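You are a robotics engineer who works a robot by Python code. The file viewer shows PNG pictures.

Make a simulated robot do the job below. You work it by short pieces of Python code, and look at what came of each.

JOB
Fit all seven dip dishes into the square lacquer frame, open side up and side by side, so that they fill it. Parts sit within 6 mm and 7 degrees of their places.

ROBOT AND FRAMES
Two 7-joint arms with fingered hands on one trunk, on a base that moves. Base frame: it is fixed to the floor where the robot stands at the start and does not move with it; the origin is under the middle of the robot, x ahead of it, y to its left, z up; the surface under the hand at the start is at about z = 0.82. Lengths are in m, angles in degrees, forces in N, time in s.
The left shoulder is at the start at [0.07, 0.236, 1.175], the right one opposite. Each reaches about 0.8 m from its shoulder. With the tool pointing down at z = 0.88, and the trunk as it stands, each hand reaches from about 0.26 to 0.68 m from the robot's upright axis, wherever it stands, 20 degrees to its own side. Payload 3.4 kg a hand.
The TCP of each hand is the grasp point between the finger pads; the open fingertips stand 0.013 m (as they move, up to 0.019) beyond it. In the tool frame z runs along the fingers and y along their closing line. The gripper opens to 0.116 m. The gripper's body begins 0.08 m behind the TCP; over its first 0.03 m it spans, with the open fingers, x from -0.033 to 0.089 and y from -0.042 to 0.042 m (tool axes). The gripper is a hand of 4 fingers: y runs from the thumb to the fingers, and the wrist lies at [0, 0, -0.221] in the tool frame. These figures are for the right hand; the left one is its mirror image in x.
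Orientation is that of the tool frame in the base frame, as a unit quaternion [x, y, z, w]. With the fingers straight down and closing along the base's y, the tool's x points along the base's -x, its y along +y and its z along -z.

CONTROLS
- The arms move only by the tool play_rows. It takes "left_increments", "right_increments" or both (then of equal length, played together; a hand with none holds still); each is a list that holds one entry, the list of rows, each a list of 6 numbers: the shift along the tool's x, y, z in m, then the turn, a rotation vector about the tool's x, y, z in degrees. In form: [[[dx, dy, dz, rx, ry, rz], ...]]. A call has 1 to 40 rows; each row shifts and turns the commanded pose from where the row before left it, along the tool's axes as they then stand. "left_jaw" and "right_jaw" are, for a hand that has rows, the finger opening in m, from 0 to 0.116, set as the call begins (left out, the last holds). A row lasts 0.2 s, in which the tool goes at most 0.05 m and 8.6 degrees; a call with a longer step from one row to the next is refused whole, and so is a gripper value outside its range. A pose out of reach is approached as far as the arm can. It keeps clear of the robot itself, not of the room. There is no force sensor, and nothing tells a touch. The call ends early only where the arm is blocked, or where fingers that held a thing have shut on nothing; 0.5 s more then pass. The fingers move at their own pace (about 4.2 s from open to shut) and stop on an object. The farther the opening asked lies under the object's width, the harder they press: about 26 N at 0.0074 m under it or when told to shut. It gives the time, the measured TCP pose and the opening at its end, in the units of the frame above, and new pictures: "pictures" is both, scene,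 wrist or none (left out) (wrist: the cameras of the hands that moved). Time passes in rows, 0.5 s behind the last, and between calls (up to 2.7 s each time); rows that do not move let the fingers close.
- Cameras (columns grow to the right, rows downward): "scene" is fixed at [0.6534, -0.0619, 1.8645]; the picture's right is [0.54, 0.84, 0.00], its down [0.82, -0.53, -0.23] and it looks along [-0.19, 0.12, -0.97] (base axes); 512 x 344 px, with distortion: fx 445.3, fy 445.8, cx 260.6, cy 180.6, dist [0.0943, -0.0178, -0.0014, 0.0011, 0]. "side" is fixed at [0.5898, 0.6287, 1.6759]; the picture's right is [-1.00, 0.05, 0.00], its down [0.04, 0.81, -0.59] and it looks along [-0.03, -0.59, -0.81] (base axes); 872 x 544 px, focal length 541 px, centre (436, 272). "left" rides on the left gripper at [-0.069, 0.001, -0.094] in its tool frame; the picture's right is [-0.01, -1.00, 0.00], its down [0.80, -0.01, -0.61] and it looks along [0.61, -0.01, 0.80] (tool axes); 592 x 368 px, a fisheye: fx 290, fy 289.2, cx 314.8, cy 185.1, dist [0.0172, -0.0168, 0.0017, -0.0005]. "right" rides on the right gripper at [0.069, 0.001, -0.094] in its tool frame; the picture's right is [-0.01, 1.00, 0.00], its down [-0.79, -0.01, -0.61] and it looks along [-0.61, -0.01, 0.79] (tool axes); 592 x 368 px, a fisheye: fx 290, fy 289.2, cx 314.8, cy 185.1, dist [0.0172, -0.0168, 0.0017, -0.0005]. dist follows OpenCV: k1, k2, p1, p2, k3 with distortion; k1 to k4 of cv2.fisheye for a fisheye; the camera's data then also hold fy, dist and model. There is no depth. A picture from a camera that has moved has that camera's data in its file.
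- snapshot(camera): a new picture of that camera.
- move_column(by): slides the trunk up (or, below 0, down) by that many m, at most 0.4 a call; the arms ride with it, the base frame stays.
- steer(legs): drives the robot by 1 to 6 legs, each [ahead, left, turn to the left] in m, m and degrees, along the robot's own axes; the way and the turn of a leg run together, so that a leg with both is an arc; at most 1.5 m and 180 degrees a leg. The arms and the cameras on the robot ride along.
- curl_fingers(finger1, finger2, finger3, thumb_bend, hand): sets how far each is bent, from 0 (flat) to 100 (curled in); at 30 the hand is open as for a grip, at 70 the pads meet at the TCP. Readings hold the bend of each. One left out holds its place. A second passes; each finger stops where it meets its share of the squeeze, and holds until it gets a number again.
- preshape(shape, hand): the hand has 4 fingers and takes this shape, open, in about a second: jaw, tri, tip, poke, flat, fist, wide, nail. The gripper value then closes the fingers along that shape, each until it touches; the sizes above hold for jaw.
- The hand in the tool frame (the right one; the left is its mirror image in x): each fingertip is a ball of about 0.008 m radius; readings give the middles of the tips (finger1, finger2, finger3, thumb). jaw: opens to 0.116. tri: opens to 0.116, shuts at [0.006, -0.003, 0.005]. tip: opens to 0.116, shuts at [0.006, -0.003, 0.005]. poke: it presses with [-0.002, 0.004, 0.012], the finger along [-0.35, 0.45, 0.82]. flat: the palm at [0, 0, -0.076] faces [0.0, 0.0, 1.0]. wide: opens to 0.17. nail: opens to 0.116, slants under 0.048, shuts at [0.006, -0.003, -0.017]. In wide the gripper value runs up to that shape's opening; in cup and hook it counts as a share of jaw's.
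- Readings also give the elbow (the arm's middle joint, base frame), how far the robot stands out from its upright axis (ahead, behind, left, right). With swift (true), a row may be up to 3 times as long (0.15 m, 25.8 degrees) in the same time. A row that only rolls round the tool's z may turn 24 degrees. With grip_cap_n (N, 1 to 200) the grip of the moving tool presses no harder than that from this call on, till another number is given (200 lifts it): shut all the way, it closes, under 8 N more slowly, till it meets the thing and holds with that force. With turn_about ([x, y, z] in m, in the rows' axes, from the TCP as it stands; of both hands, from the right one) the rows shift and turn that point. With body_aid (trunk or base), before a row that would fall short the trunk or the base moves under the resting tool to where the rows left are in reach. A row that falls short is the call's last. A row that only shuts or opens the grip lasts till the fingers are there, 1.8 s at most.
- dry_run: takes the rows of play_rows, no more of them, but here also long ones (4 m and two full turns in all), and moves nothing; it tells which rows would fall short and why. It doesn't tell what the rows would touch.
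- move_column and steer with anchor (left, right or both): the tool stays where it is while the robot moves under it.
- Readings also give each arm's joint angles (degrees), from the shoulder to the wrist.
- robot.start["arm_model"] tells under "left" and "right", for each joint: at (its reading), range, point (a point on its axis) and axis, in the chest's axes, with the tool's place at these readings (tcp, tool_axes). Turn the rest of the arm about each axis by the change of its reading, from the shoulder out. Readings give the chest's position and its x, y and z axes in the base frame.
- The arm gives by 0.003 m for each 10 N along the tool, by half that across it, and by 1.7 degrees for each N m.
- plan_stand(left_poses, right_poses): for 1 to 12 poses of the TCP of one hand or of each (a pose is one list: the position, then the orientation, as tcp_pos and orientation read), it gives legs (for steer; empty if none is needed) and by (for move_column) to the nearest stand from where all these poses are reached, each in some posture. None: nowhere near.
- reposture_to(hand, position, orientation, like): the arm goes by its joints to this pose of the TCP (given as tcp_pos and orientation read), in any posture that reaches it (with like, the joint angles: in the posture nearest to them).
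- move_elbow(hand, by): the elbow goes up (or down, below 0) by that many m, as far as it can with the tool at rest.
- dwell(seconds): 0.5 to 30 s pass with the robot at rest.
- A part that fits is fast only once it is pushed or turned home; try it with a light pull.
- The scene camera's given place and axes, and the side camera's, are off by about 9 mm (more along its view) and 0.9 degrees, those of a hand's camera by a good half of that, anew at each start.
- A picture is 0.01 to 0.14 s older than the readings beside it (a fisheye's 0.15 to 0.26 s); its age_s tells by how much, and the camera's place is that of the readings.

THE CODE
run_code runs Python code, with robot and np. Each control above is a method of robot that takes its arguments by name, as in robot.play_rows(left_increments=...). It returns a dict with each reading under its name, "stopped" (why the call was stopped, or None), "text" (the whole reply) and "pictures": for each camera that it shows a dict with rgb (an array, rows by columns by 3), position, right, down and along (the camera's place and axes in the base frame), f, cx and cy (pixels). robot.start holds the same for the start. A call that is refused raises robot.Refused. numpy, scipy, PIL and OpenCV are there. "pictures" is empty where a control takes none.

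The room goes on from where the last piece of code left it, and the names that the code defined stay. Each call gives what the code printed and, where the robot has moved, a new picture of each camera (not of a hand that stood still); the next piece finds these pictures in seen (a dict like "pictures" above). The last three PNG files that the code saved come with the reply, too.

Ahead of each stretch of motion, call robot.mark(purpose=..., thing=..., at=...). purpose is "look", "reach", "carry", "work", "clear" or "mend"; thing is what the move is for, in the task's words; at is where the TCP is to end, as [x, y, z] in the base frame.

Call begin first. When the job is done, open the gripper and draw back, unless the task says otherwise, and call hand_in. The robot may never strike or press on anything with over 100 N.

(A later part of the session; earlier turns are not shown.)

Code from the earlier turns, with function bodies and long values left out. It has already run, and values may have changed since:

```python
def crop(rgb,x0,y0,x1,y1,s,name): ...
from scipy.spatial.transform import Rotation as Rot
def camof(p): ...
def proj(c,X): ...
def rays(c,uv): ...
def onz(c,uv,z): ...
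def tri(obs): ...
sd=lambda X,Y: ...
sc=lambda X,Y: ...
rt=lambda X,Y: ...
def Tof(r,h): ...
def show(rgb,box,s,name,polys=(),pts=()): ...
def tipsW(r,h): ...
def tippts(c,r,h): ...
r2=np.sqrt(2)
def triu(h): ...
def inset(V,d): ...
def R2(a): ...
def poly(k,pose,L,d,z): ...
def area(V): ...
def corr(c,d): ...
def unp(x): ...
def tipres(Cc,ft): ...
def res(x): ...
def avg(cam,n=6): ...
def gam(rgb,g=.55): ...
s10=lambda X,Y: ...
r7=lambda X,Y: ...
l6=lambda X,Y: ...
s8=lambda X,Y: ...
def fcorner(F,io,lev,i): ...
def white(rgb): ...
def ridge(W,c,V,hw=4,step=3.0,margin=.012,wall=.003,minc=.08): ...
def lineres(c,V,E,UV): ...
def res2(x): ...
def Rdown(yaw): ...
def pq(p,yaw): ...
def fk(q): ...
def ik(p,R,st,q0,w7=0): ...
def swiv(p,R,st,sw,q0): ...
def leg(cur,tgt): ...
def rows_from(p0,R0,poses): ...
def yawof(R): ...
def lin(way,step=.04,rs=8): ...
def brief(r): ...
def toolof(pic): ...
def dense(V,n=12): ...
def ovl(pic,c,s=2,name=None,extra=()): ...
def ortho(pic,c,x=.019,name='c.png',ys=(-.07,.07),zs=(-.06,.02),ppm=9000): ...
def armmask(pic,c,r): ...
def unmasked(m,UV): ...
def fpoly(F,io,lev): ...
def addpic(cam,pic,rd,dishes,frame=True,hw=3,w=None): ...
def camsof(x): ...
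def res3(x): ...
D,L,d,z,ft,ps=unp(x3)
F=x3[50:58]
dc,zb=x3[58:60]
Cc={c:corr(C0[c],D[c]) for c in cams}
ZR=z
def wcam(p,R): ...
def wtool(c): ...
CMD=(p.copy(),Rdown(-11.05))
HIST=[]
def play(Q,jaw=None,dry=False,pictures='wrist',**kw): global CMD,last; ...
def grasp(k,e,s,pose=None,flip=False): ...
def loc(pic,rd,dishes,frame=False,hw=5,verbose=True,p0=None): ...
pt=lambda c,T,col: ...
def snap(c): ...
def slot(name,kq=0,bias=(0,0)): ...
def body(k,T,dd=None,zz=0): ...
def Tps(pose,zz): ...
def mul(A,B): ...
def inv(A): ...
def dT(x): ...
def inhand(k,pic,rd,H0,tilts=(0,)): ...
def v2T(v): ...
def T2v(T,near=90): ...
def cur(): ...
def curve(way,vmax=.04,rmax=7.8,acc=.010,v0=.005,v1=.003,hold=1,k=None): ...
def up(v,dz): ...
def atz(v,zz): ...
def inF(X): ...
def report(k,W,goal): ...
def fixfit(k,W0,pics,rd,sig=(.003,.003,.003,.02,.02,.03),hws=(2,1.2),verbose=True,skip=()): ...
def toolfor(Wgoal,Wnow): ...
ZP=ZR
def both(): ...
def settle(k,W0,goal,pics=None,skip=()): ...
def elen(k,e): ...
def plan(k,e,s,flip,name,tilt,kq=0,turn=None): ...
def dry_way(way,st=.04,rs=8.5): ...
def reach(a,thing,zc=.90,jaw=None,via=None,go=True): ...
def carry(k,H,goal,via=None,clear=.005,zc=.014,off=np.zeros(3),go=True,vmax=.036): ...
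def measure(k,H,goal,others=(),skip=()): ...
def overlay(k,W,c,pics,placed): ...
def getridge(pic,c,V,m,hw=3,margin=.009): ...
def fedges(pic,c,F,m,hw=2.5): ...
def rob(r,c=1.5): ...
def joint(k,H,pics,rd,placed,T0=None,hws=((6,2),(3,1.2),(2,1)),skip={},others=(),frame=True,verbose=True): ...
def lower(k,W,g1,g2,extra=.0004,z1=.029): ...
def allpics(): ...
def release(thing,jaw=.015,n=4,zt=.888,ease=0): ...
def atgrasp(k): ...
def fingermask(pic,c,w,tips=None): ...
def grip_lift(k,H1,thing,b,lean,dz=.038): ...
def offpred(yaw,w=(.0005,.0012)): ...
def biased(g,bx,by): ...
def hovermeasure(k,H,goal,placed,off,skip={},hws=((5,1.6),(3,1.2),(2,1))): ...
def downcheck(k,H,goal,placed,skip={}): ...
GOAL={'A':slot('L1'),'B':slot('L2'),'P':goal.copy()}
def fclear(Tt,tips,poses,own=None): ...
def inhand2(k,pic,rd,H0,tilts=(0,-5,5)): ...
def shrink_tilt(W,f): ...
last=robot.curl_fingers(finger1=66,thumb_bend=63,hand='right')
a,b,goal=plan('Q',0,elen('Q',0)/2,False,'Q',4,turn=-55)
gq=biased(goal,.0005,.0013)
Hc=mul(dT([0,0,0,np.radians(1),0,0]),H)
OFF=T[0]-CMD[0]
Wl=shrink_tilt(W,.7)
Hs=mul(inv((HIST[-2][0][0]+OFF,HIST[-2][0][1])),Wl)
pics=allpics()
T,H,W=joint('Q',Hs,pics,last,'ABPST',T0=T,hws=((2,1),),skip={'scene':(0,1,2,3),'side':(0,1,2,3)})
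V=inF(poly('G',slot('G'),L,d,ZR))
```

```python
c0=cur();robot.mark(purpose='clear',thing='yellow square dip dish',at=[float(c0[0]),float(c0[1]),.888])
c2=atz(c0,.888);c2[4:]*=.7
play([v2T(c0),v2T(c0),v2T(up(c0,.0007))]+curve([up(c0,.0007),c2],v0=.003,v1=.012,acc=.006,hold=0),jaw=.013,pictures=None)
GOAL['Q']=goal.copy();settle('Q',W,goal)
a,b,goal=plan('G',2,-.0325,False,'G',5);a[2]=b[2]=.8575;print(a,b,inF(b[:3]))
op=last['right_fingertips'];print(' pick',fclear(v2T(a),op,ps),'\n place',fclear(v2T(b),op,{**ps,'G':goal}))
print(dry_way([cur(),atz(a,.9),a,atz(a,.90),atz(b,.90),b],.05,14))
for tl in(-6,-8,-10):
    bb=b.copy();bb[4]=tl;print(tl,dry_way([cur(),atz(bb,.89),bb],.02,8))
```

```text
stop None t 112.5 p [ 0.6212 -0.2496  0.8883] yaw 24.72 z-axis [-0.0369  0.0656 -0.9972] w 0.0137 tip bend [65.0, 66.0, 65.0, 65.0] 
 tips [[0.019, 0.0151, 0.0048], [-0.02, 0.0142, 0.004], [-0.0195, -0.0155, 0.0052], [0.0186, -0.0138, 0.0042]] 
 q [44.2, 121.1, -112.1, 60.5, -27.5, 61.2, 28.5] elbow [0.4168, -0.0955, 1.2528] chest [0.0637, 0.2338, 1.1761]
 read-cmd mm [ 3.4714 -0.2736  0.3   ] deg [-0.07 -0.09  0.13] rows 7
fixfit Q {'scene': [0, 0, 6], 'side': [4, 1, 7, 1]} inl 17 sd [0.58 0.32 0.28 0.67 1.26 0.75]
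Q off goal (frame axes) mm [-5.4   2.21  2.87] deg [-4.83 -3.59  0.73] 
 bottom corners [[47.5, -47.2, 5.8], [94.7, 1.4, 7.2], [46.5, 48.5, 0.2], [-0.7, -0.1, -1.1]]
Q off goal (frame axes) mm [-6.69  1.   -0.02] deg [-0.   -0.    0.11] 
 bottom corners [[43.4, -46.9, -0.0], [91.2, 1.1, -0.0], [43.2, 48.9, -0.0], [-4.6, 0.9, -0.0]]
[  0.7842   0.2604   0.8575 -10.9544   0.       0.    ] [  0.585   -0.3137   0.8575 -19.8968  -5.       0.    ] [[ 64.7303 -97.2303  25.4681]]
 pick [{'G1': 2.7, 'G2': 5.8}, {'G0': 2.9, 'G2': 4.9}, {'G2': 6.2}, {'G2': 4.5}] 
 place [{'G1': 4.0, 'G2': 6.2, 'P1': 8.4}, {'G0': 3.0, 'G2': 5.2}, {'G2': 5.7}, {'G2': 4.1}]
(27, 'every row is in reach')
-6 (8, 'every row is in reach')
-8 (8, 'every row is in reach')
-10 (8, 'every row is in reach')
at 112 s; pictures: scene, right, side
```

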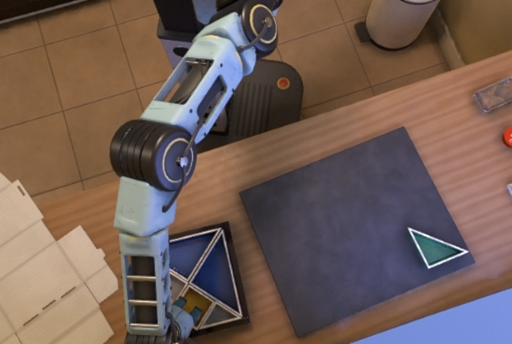

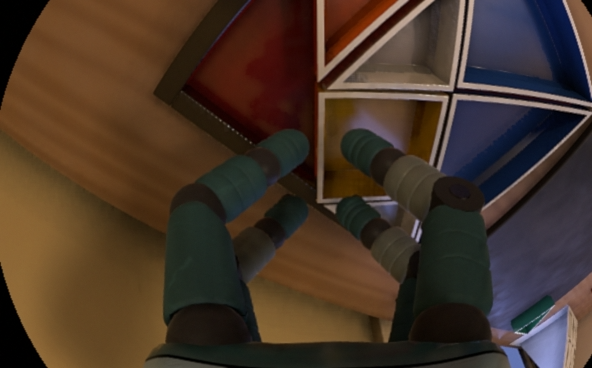

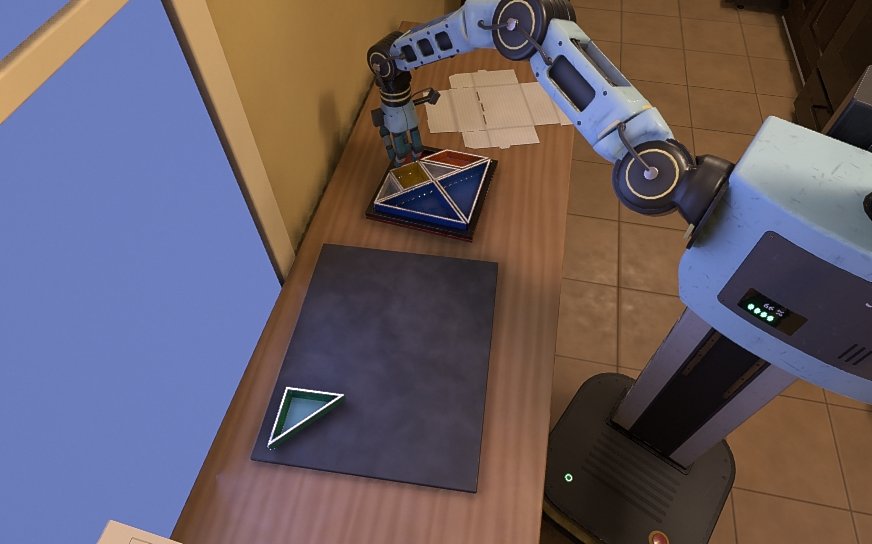

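```python
ps['Q']=np.r_[W[0][:2],Rot.from_matrix(W[1]).as_euler('ZYX')[0]];PQ=dict(seen['right']);RQ=last
a[2]=.857;a[:3]-=[.0008,.0013,.0003]
if reach(a,'green triangular dip dish'):
    H1=atgrasp('G');pics=both()
    pl=[(proj(Cc['scene'],dense(poly(j,ps[j],L,dc,ZR))),'red') for j in 'ABPSTQ']+[(proj(Cc['scene'],dense(fpoly(F,io,'t'))),'lime') for io in 'io']
    show(gam(pics['scene']['rgb'],.8),(125,214,260,344),9,'a.png',polys=pl)
```

```text
every row is in reach 17 []
stop None t 116.4 p [0.7835 0.2591 0.857 ] yaw -10.78 z-axis [-0.0002 -0.002  -1.    ] w 0.0137 tip bend [65.0, 66.0, 65.0, 65.0] 
 tips [[0.019, 0.0151, 0.0048], [-0.02, 0.0142, 0.004], [-0.0195, -0.0155, 0.0052], [0.0186, -0.0138, 0.0042]] 
 q [-60.8, 131.5, 7.9, 64.1, -36.7, 53.7, 132.6] elbow [0.551, 0.137, 1.2381] chest [0.0642, 0.2357, 1.1754]
 read-cmd mm [ 0.0857 -0.0319  0.3   ] deg [-0.11  0.01  0.17] rows 17
inhand d mm [-0.96 -0.61  0.4 ] deg [ 0.73 -0.54  0.21] inl 35 / 36 [ 3  9 24] sd [0.52 0.07 0.99 1.62 1.33 0.06]
finger centre minus cmd mm [0.1568 2.2102 0.4354]
rim in tool mm [[-34.0, 0.7, -2.4], [-34.3, 91.2, -1.3], [56.5, 1.1, -1.5]]
at 116 s; pictures: scene, right, side, a.png
```

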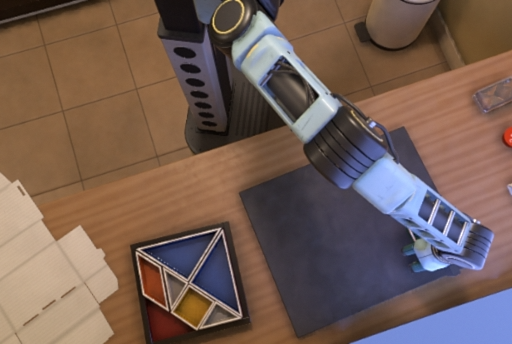

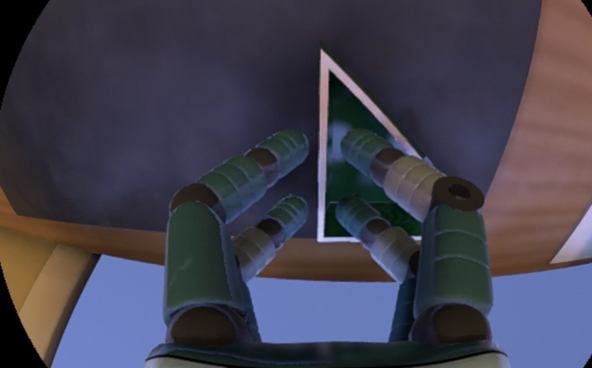

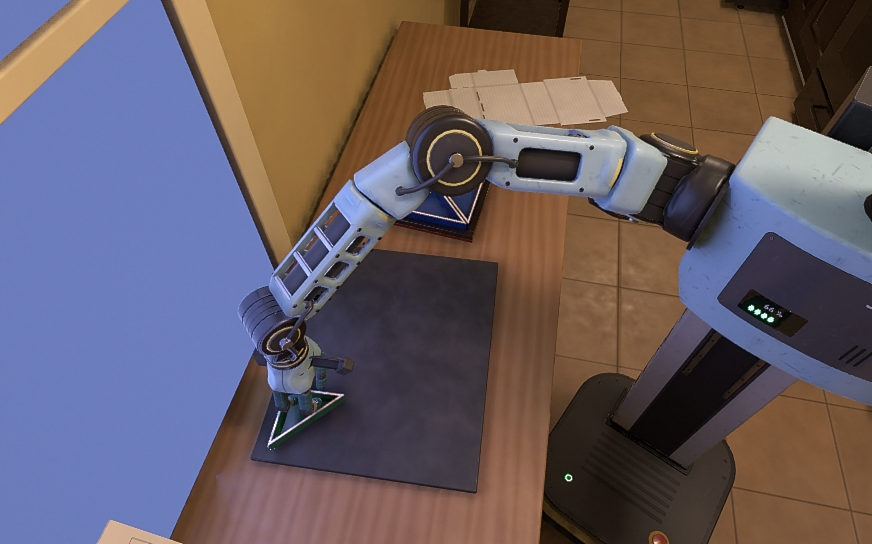

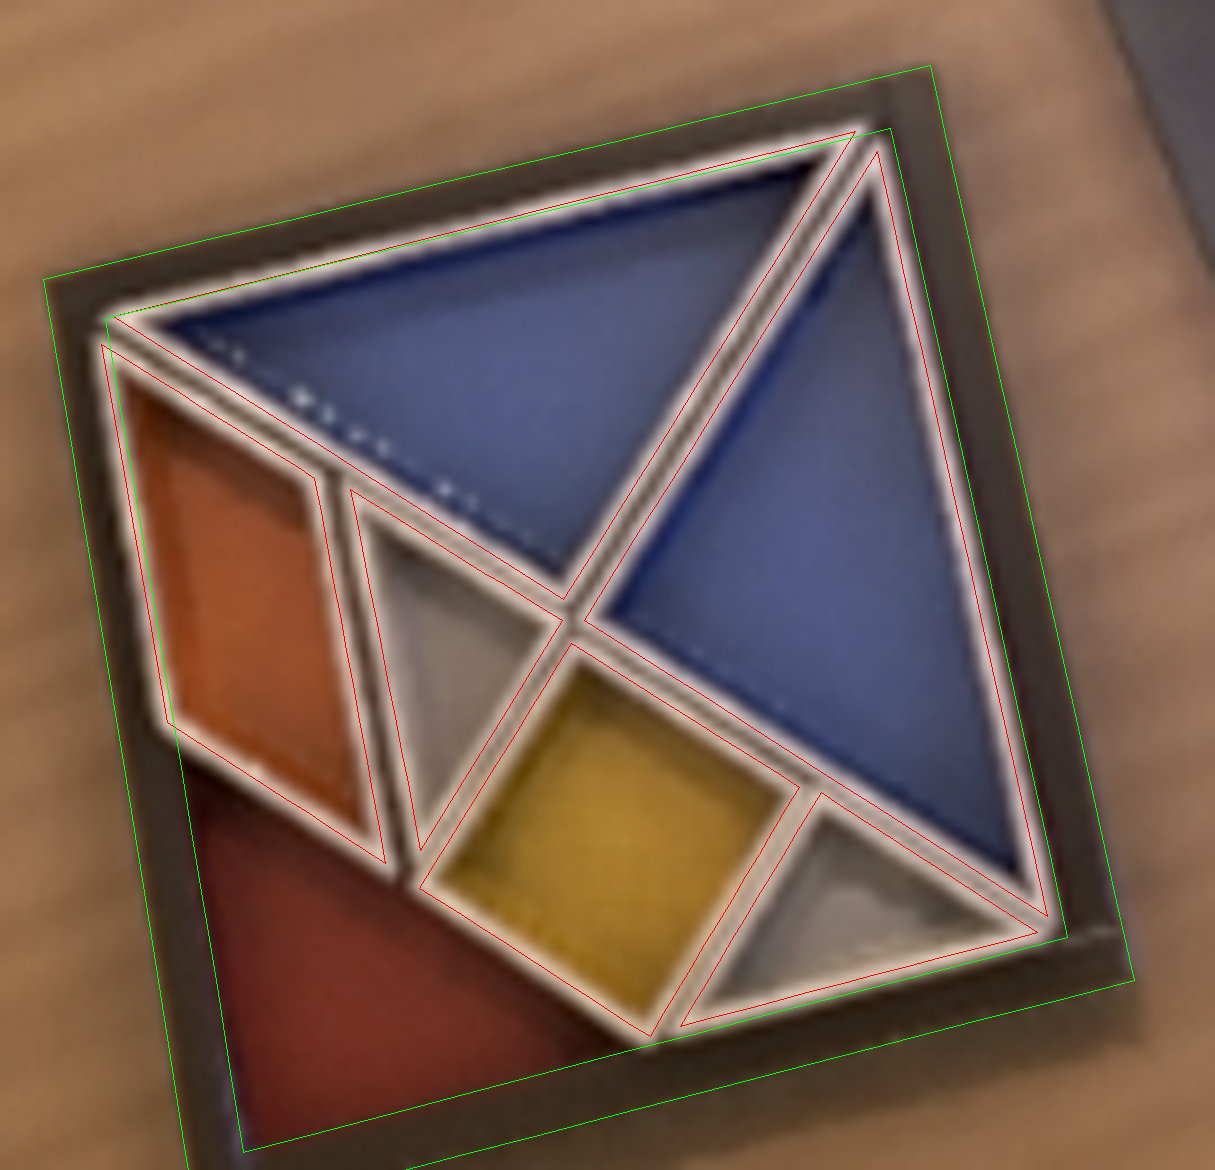

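```python
H0,H=grip_lift('G',H1,'green triangular dip dish',b,-4.5,dz=.041)
print((body('G',H)*1e3).round(1).tolist())
```

```text
stop None t 117.7 p [0.7837 0.259  0.857 ] yaw -10.78 z-axis [ 0.  0. -1.] w 0.0007 tip bend [71.0, 71.0, 71.0, 72.0] 
 tips [[0.0199, 0.0065, 0.0048], [-0.0192, 0.0076, 0.0042], [-0.0193, -0.0063, 0.0038], [0.0181, -0.0067, 0.0038]] 
 q [-60.7, 131.5, 7.9, 64.2, -36.7, 53.6, 132.6] elbow [0.551, 0.137, 1.2381] chest [0.0643, 0.2356, 1.1754]
 read-cmd mm [ 0.2857 -0.1319  0.3   ] deg [0.   0.   0.17] rows 1
inhand d mm [-0.02  0.46 -0.59] deg [ 0.5  -0.38 -0.66] inl 26 / 26 [ 1 10 15] sd [0.86 0.11 1.58 3.67 2.13 0.12]
stop None t 119.2 p [0.785  0.2588 0.8984] yaw -10.68 z-axis [ 0.0152  0.0768 -0.9969] w 0.0013 tip bend [70.0, 71.0, 71.0, 73.0] 
 tips [[0.0199, 0.0065, 0.0048], [-0.0192, 0.0076, 0.0042], [-0.0193, -0.0063, 0.0038], [0.0181, -0.0059, 0.003]] 
 q [-49.2, 128.2, 3.9, 69.9, -38.3, 54.2, 132.3] elbow [0.5435, 0.1066, 1.2636] chest [0.0644, 0.2355, 1.1754]
 read-cmd mm [ 1.5857 -0.3319  0.7   ] deg [-0.01 -0.04  0.27] rows 5
inhand d mm [ 0.31  0.5  -0.97] deg [4.21 1.02 0.17] inl 26 / 27 [ 2 11 14] sd [0.23 0.05 0.57 0.32 0.64 0.05]
wrist [-145.6303   -0.7356    0.5911] [0.7925 0.2903 0.9009]
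fixfit G {'side': [12, 24, 5]} inl 41 sd [0.55 0.9  1.83 1.71 1.1  0.77]
fixed [-145.5035   -0.6587    0.7033] [0.7925 0.2905 0.9012]
[[-33.7, 2.2, -3.4], [-33.2, 92.3, 5.1], [56.8, 1.7, -3.6]]
at 119 s; pictures: scene, right, side
```

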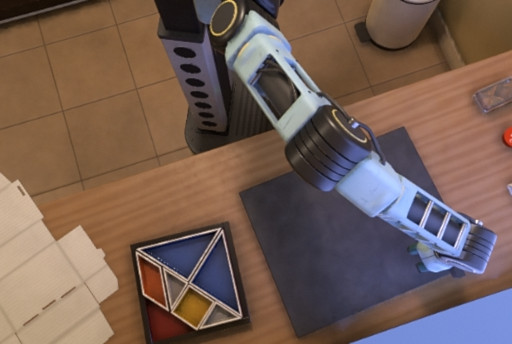

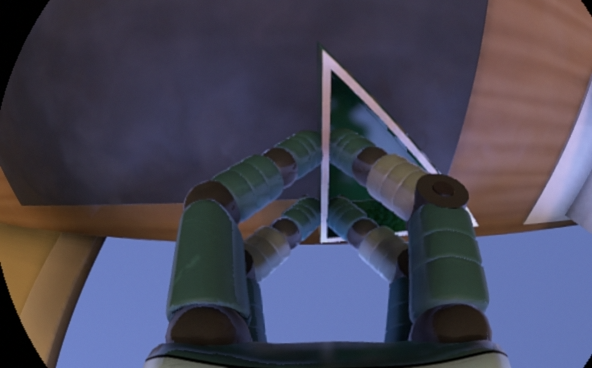

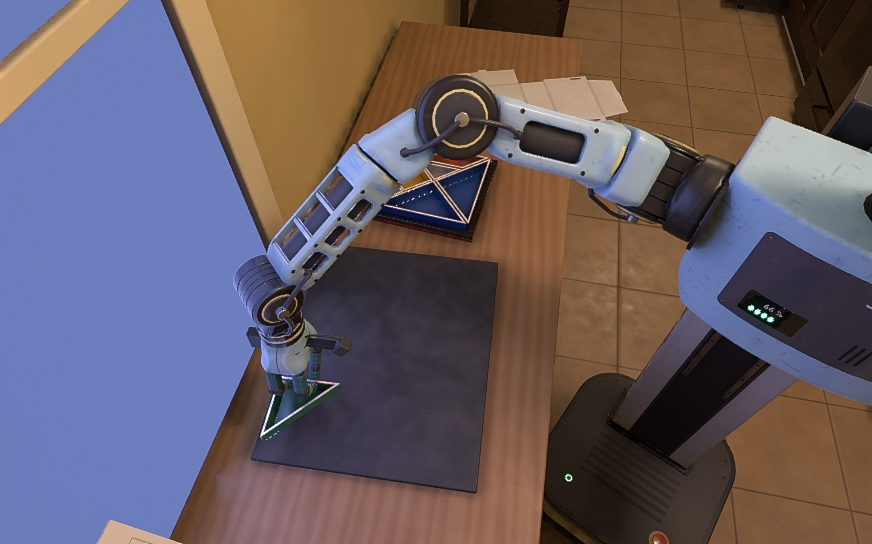

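```python
gg=biased(goal,.0002,-.0002);gg[2]+=np.radians(.25)
Hc=mul(dT([0,0,0,np.radians(1.5),0,0]),H)
for via in(None,[.66,-.02],[.72,-.05]):
    if carry('G',Hc,biased(gg,.001,-.001),via=via,off=offpred(-20,(.0018,.0008)),vmax=.04):
        T,H,W=hovermeasure('G',H,gg,'ABPSTQ',offpred(-20,(.0018,.0008)));break
```

```text
every row is in reach [  0.5836  -0.3161   0.8877 -19.9696  -6.9386  -0.0971] [0.011, 0.011, 0.012, 0.012, 0.013, 0.013, 0.014, 0.014, 0.015, 0.015, 0.015, 0.015, 0.015, 0.015, 0.014, 0.013, 0.012, 0.01, 0.008, 0.005, 0.005, 0.005]
stop None t 123.8 p [ 0.5858 -0.317   0.8879] yaw -19.61 z-axis [ 0.0404  0.1165 -0.9924] w 0.0015 tip bend [70.0, 71.0, 71.0, 73.0] 
 tips [[0.0199, 0.0065, 0.0048], [-0.0192, 0.0076, 0.0042], [-0.0193, -0.0063, 0.0038], [0.0189, -0.006, 0.0028]] 
 q [61.8, 119.3, -133.2, 41.1, -17.0, 68.9, 55.9] elbow [0.4046, -0.1144, 1.2098] chest [0.0634, 0.2335, 1.1748]
 read-cmd mm [ 2.2265 -0.862   0.2015] deg [0.19 0.1  0.38] rows 22
inhand d mm [ 0.29  0.41 -0.35] deg [ 3.31  0.45 -0.07] inl 28 / 28 [ 2 12 14] sd [0.18 0.06 0.47 0.32 0.49 0.05]
joint tool-read mm [-1.31  1.93  0.44] deg [0.18 0.12 0.25] sd [0.1  0.06 0.19]
   {'held': {0: (2, 0.3), 1: (12, 0.2), 2: (14, -0.0)}, 'A': {0: (14, -0.1), 1: (11, -0.5), 2: (8, 0.0)}, 'B': {0: (5, 0.6), 2: (3, -0.2)}, 'P': {0: (2, 0.1), 1: (24, 0.1), 2: (16, 0.4)}, 'S': {0: (20, 0.4), 1: (24, 0.3)}, 'T': {0: (2, -1.6), 1: (17, 1.1), 2: (20, -0.2)}, 'Q': {0: (12, -1.6), 1: (19, 10.3), 2: (24, 0.1), 3: (11, -1.4)}, 'ot': {3: (8, 0.0)}, 'it': {3: (4, 2.4)}, 'scene': {0: (10, 0.2), 1: (17, -0.7), 2: (2, 1.1)}, 'side': {0: (8, -0.4), 1: (18, 0.2), 2: (2, -0.1)}}
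G off goal (frame axes) mm [ 0.6   1.01 31.6 ] deg [-1.89  0.65  0.27] 
 bottom corners [[99.6, -98.4, 32.7], [98.8, -3.5, 29.4], [4.7, -99.2, 32.7]]
vision-cmd [0.9169 1.0728 0.6368]
at 124 s; pictures: scene, right, side, a.png, b.png
```

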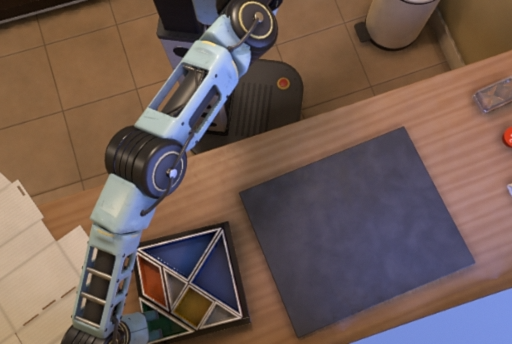

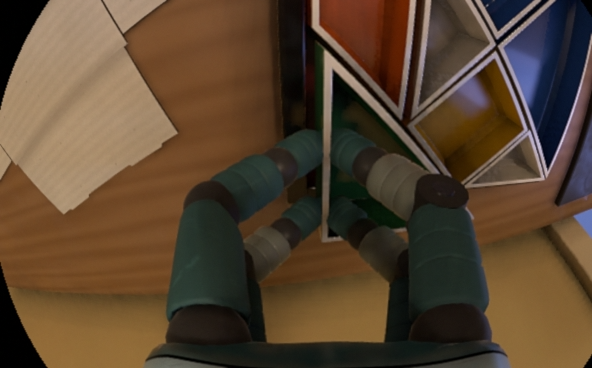

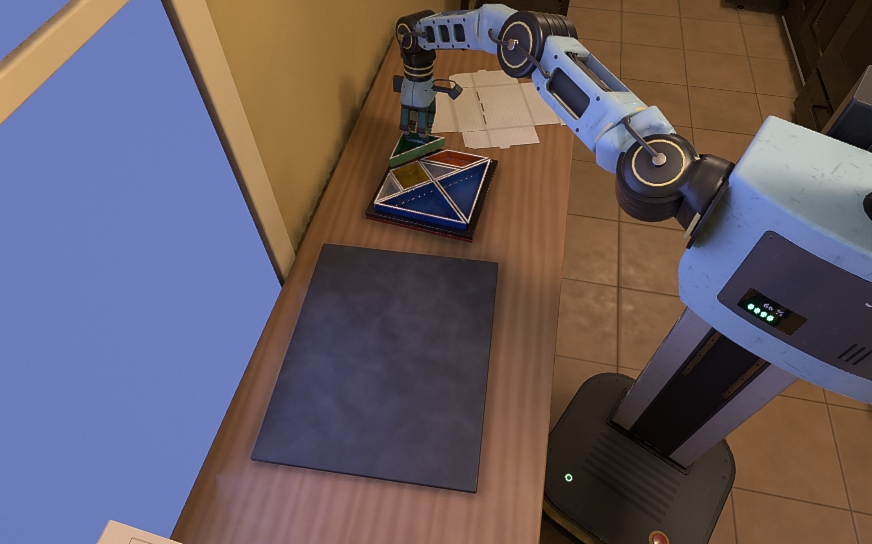

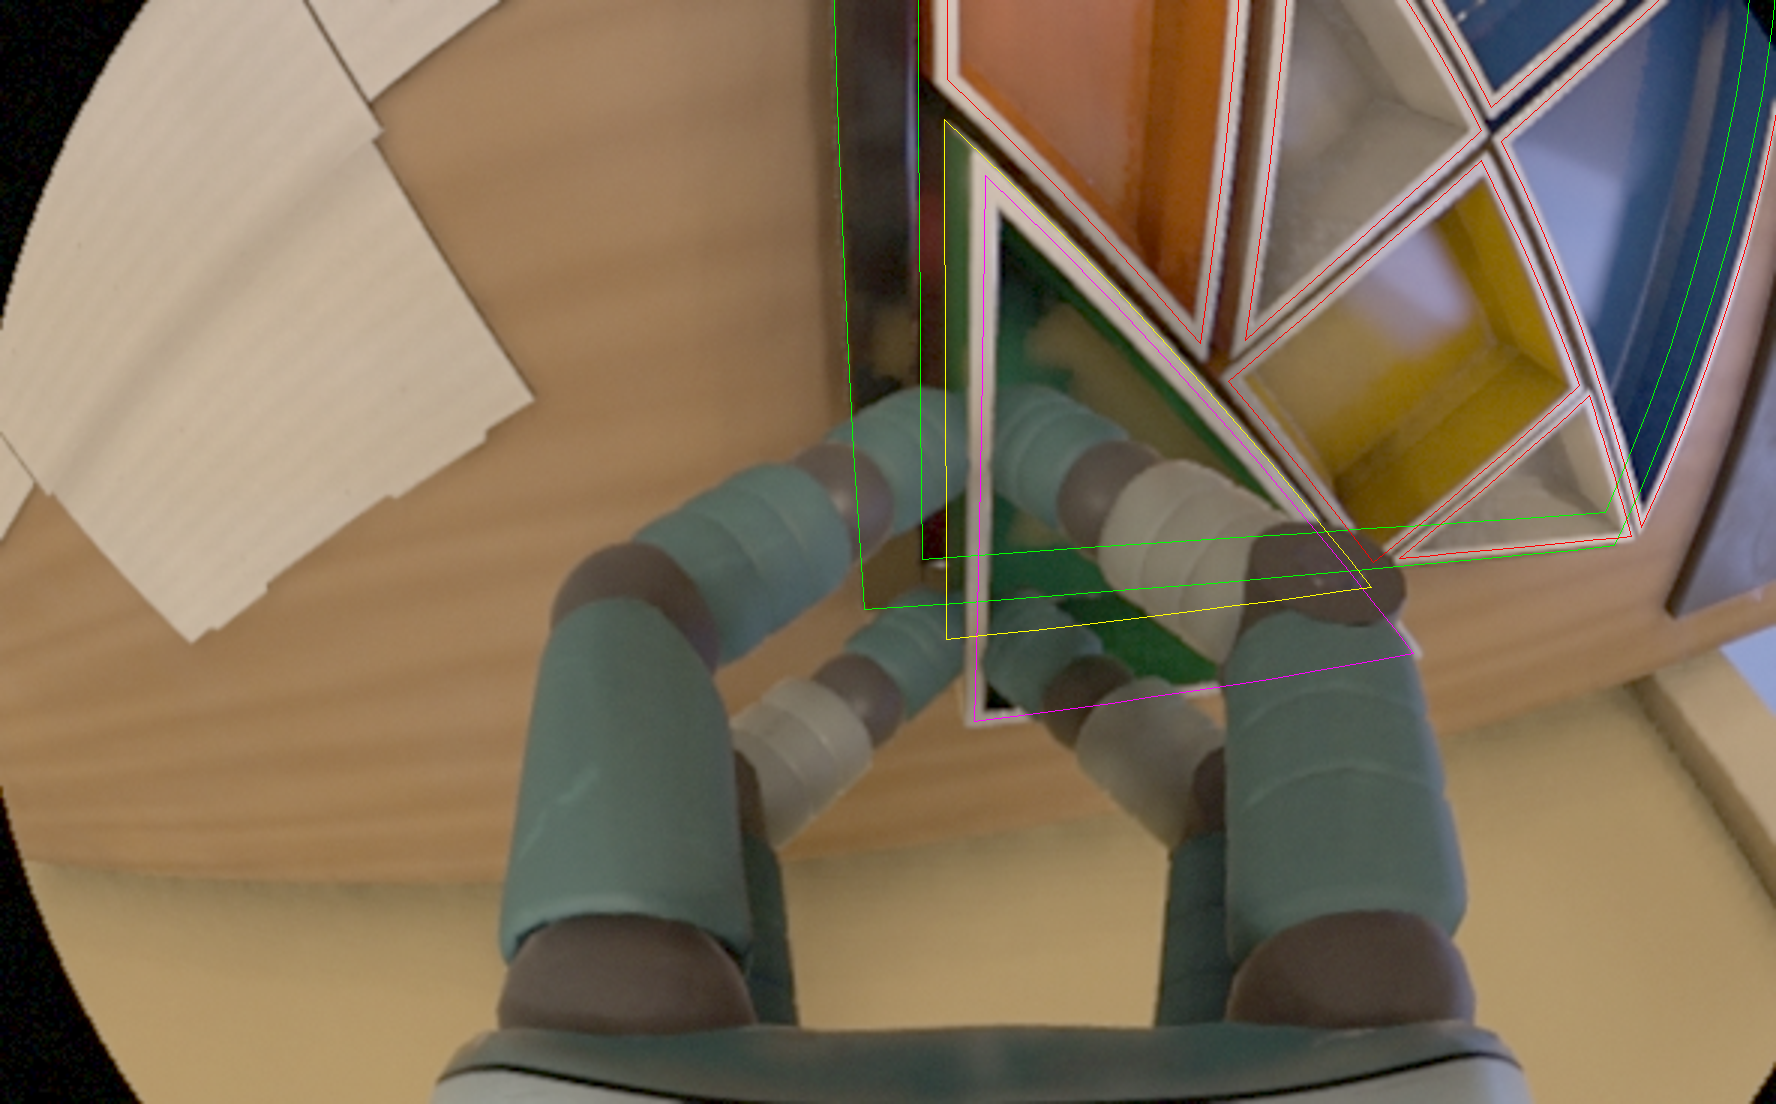

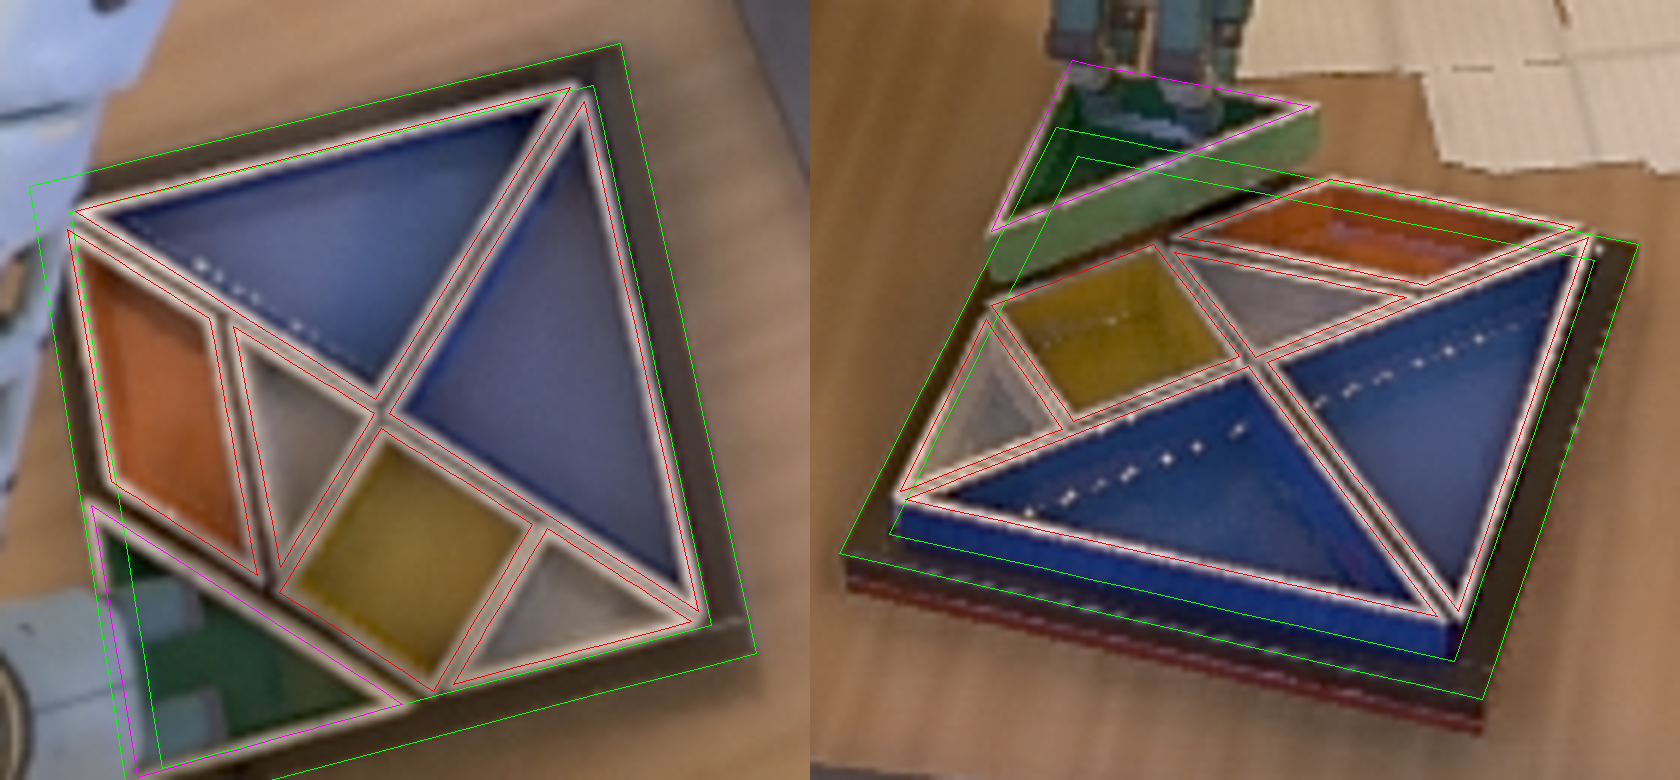

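```python
OFF=T[0]-CMD[0];Wl=W;Hs=H
vs=[T2v(toolfor(Tps(g_,ZP+z_),Wl)) for g_,z_ in((biased(gg,.0006,-.0006),.030),(biased(gg,.0006,-.0006),.024),(biased(gg,-.0002,0),.014),(biased(gg,-.0002,0),0.0))]
Q=[v2T(vs[0])]+curve(vs,vmax=.007,acc=.0025,v0=.0015,v1=.0015,hold=2)
t=play(Q,dry=True);print(t,len(Q))
if t=='every row is in reach':
    play(Q);pics=allpics()
    T,H,W=joint('G',Hs,pics,last,'ABPSTQ',T0=(CMD[0]+OFF,CMD[1]),hws=((2.5,1),(1.5,1)));report('G',W,goal);print('vision-cmd',(T[0]-CMD[0])*1e3)
    overlay('G',W,wcam(*T),pics,'ABPSTQ')
```

```text
every row is in reach 10
stop None t 125.8 p [ 0.5843 -0.3168  0.8575] yaw -20.18 z-axis [ 0.0599  0.1432 -0.9879] w 0.0016 tip bend [70.0, 71.0, 71.0, 73.0] 
 tips [[0.0199, 0.0065, 0.0048], [-0.0192, 0.0076, 0.0042], [-0.0193, -0.0063, 0.0038], [0.0174, -0.0068, 0.0032]] 
 q [84.4, 121.3, -133.1, 33.7, -37.7, 72.4, 59.3] elbow [0.3871, -0.1209, 1.1689] chest [0.063, 0.2338, 1.1765]
 read-cmd mm [ 1.9272 -0.172   2.587 ] deg [-0.13 -0.31  0.01] rows 10
joint tool-read mm [-1.89 -0.01 -0.57] deg [-0.1  -0.14  0.01] sd [0.12 0.07 0.17]
   {'held': {0: (2, 0.3), 1: (12, 0.1), 2: (12, 0.1)}, 'A': {0: (16, -0.1), 1: (4, -0.4), 2: (9, 0.1)}, 'B': {0: (8, 0.6), 2: (4, 0.1)}, 'P': {0: (3, -0.1), 1: (24, 0.0), 2: (17, 0.5)}, 'S': {0: (11, 0.3), 1: (24, -0.0), 2: (1, -1.2)}, 'T': {0: (2, -1.9), 1: (18, 1.1), 2: (19, -0.1)}, 'Q': {0: (5, -3.9), 1: (12, 9.0), 2: (24, 0.2), 3: (4, -1.4)}, 'scene': {0: (9, -0.1), 1: (15, -0.1), 2: (2, -0.4)}, 'side': {0: (8, -0.1), 1: (11, 0.2), 2: (3, -0.2)}}
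G off goal (frame axes) mm [-0.32 -1.67  1.33] deg [-0.2  -0.32  0.09] 
 bottom corners [[98.4, -100.2, 1.6], [98.3, -5.3, 1.4], [3.5, -100.3, 1.0]]
vision-cmd [ 0.0388 -0.1813  2.0211]
at 126 s; pictures: scene, right, side, a.png, b.png
```

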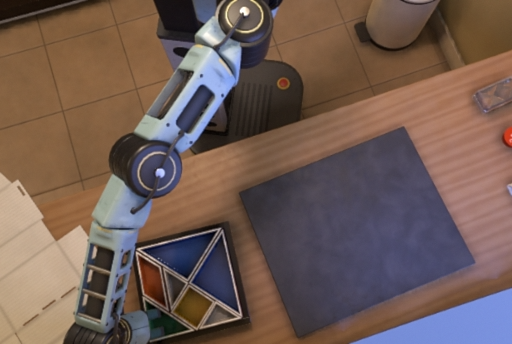

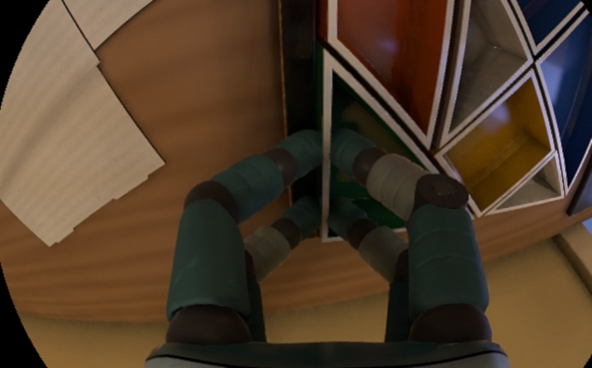

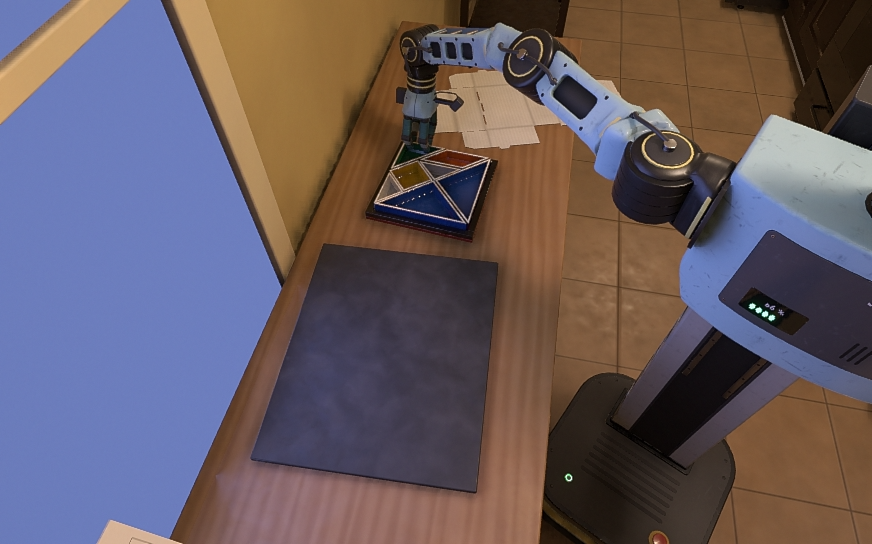

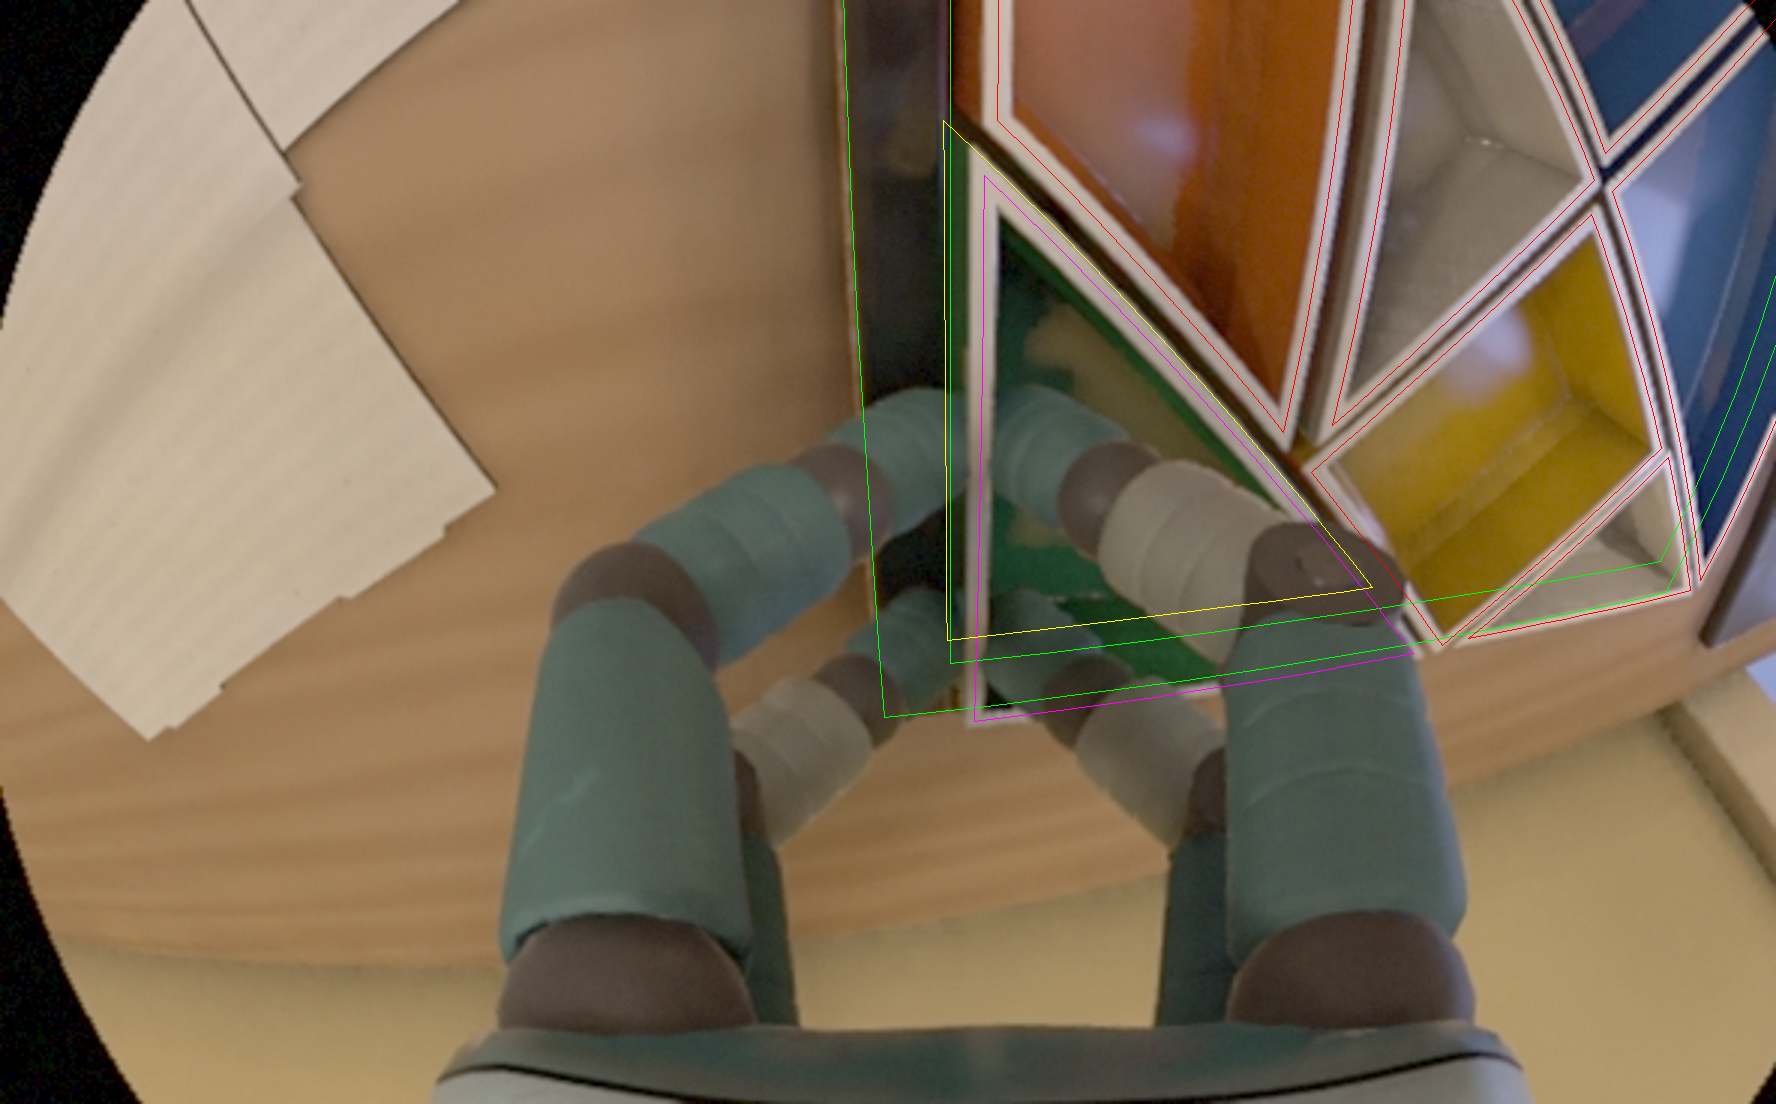

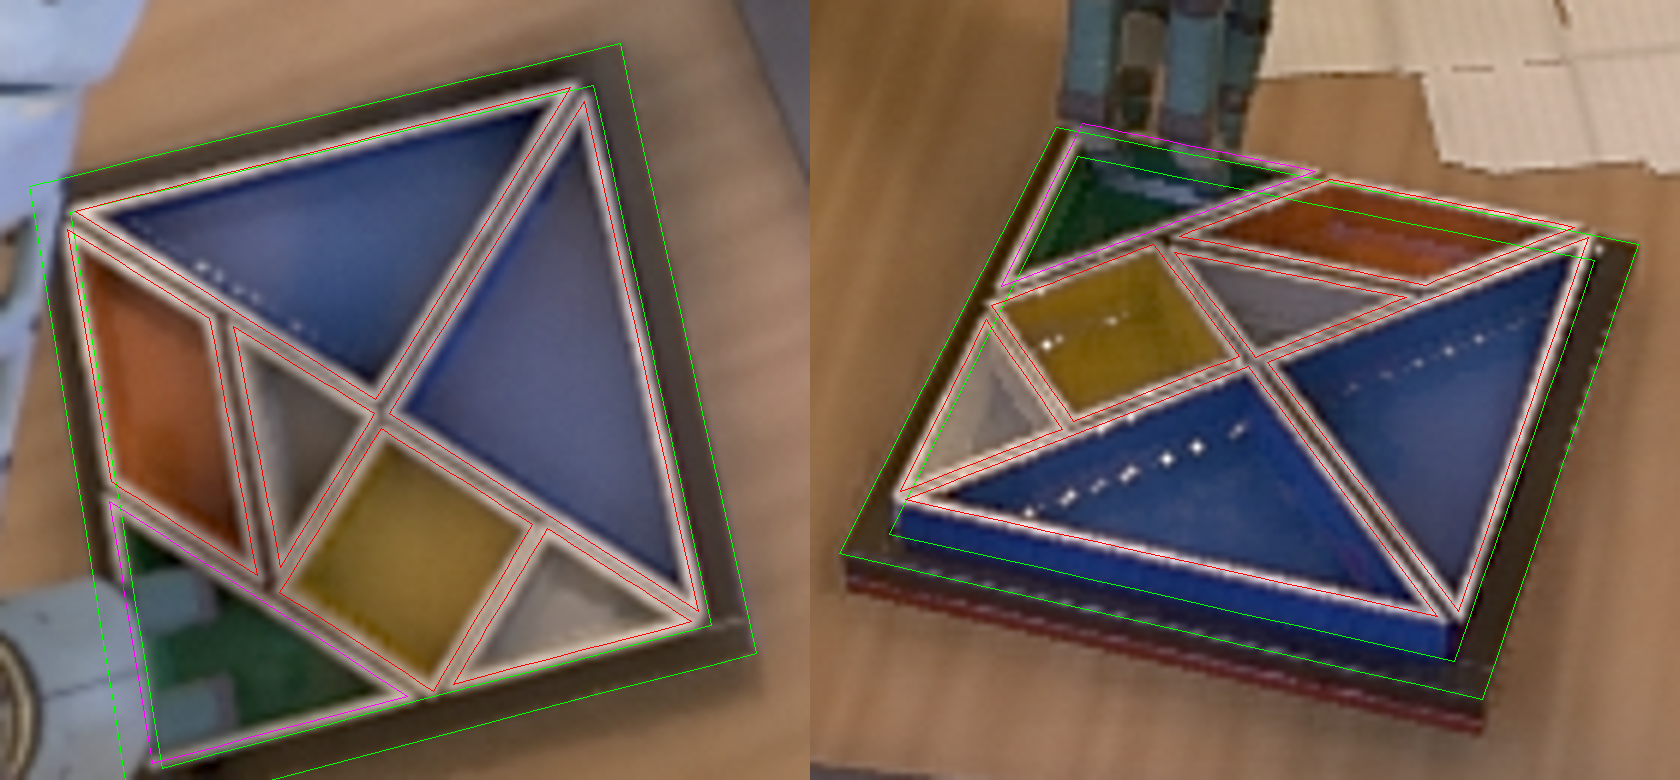

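```python
release('green triangular dip dish',jaw=.014,ease=.0016);GOAL['G']=goal.copy()
ps['G']=np.r_[W[0][:2],Rot.from_matrix(W[1]).as_euler('ZYX')[0]]
Wg=fixfit('G',Tps(ps['G'],ZP),both(),last,hws=(1,.8));report('G',Wg,goal)
c0=cur()
for e in([.50,-.23,1.0,-20],[.52,-.23,1.0,-20]):
    print(e,play(curve([c0,up(c0+(up(e,0)-c0)*.3,.04),e],v0=.01,hold=2),dry=True))
```

```text
stop None t 127.7 p [ 0.5841 -0.3183  0.8877] yaw -20.30 z-axis [ 0.0356  0.0971 -0.9946] w 0.0138 tip bend [66.0, 66.0, 66.0, 65.0] 
 tips [[0.019, 0.0141, 0.0049], [-0.0192, 0.0141, 0.0044], [-0.0196, -0.0147, 0.0042], [0.0187, -0.0153, 0.0052]] 
 q [73.0, 125.2, -122.2, 43.2, -41.1, 71.1, 64.2] elbow [0.3774, -0.1246, 1.2011] chest [0.0643, 0.2341, 1.1752]
 read-cmd mm [ 1.7272 -1.672  -0.3   ] deg [-0.28  0.16 -0.05] rows 7
fixfit G {'scene': [10, 16, 2], 'side': [10, 8, 10]} inl 56 sd [0.14 0.16 0.21 0.41 0.4  0.15]
G off goal (frame axes) mm [ 0.24 -0.69 -0.04] deg [ 0.18 -0.07  0.68] 
 bottom corners [[99.2, -98.8, -0.1], [98.0, -3.8, 0.2], [4.2, -99.9, -0.2]]
[0.5, -0.23, 1.0, -20] every row is in reach
[0.52, -0.23, 1.0, -20] every row is in reach
at 128 s; pictures: scene, right, side
```

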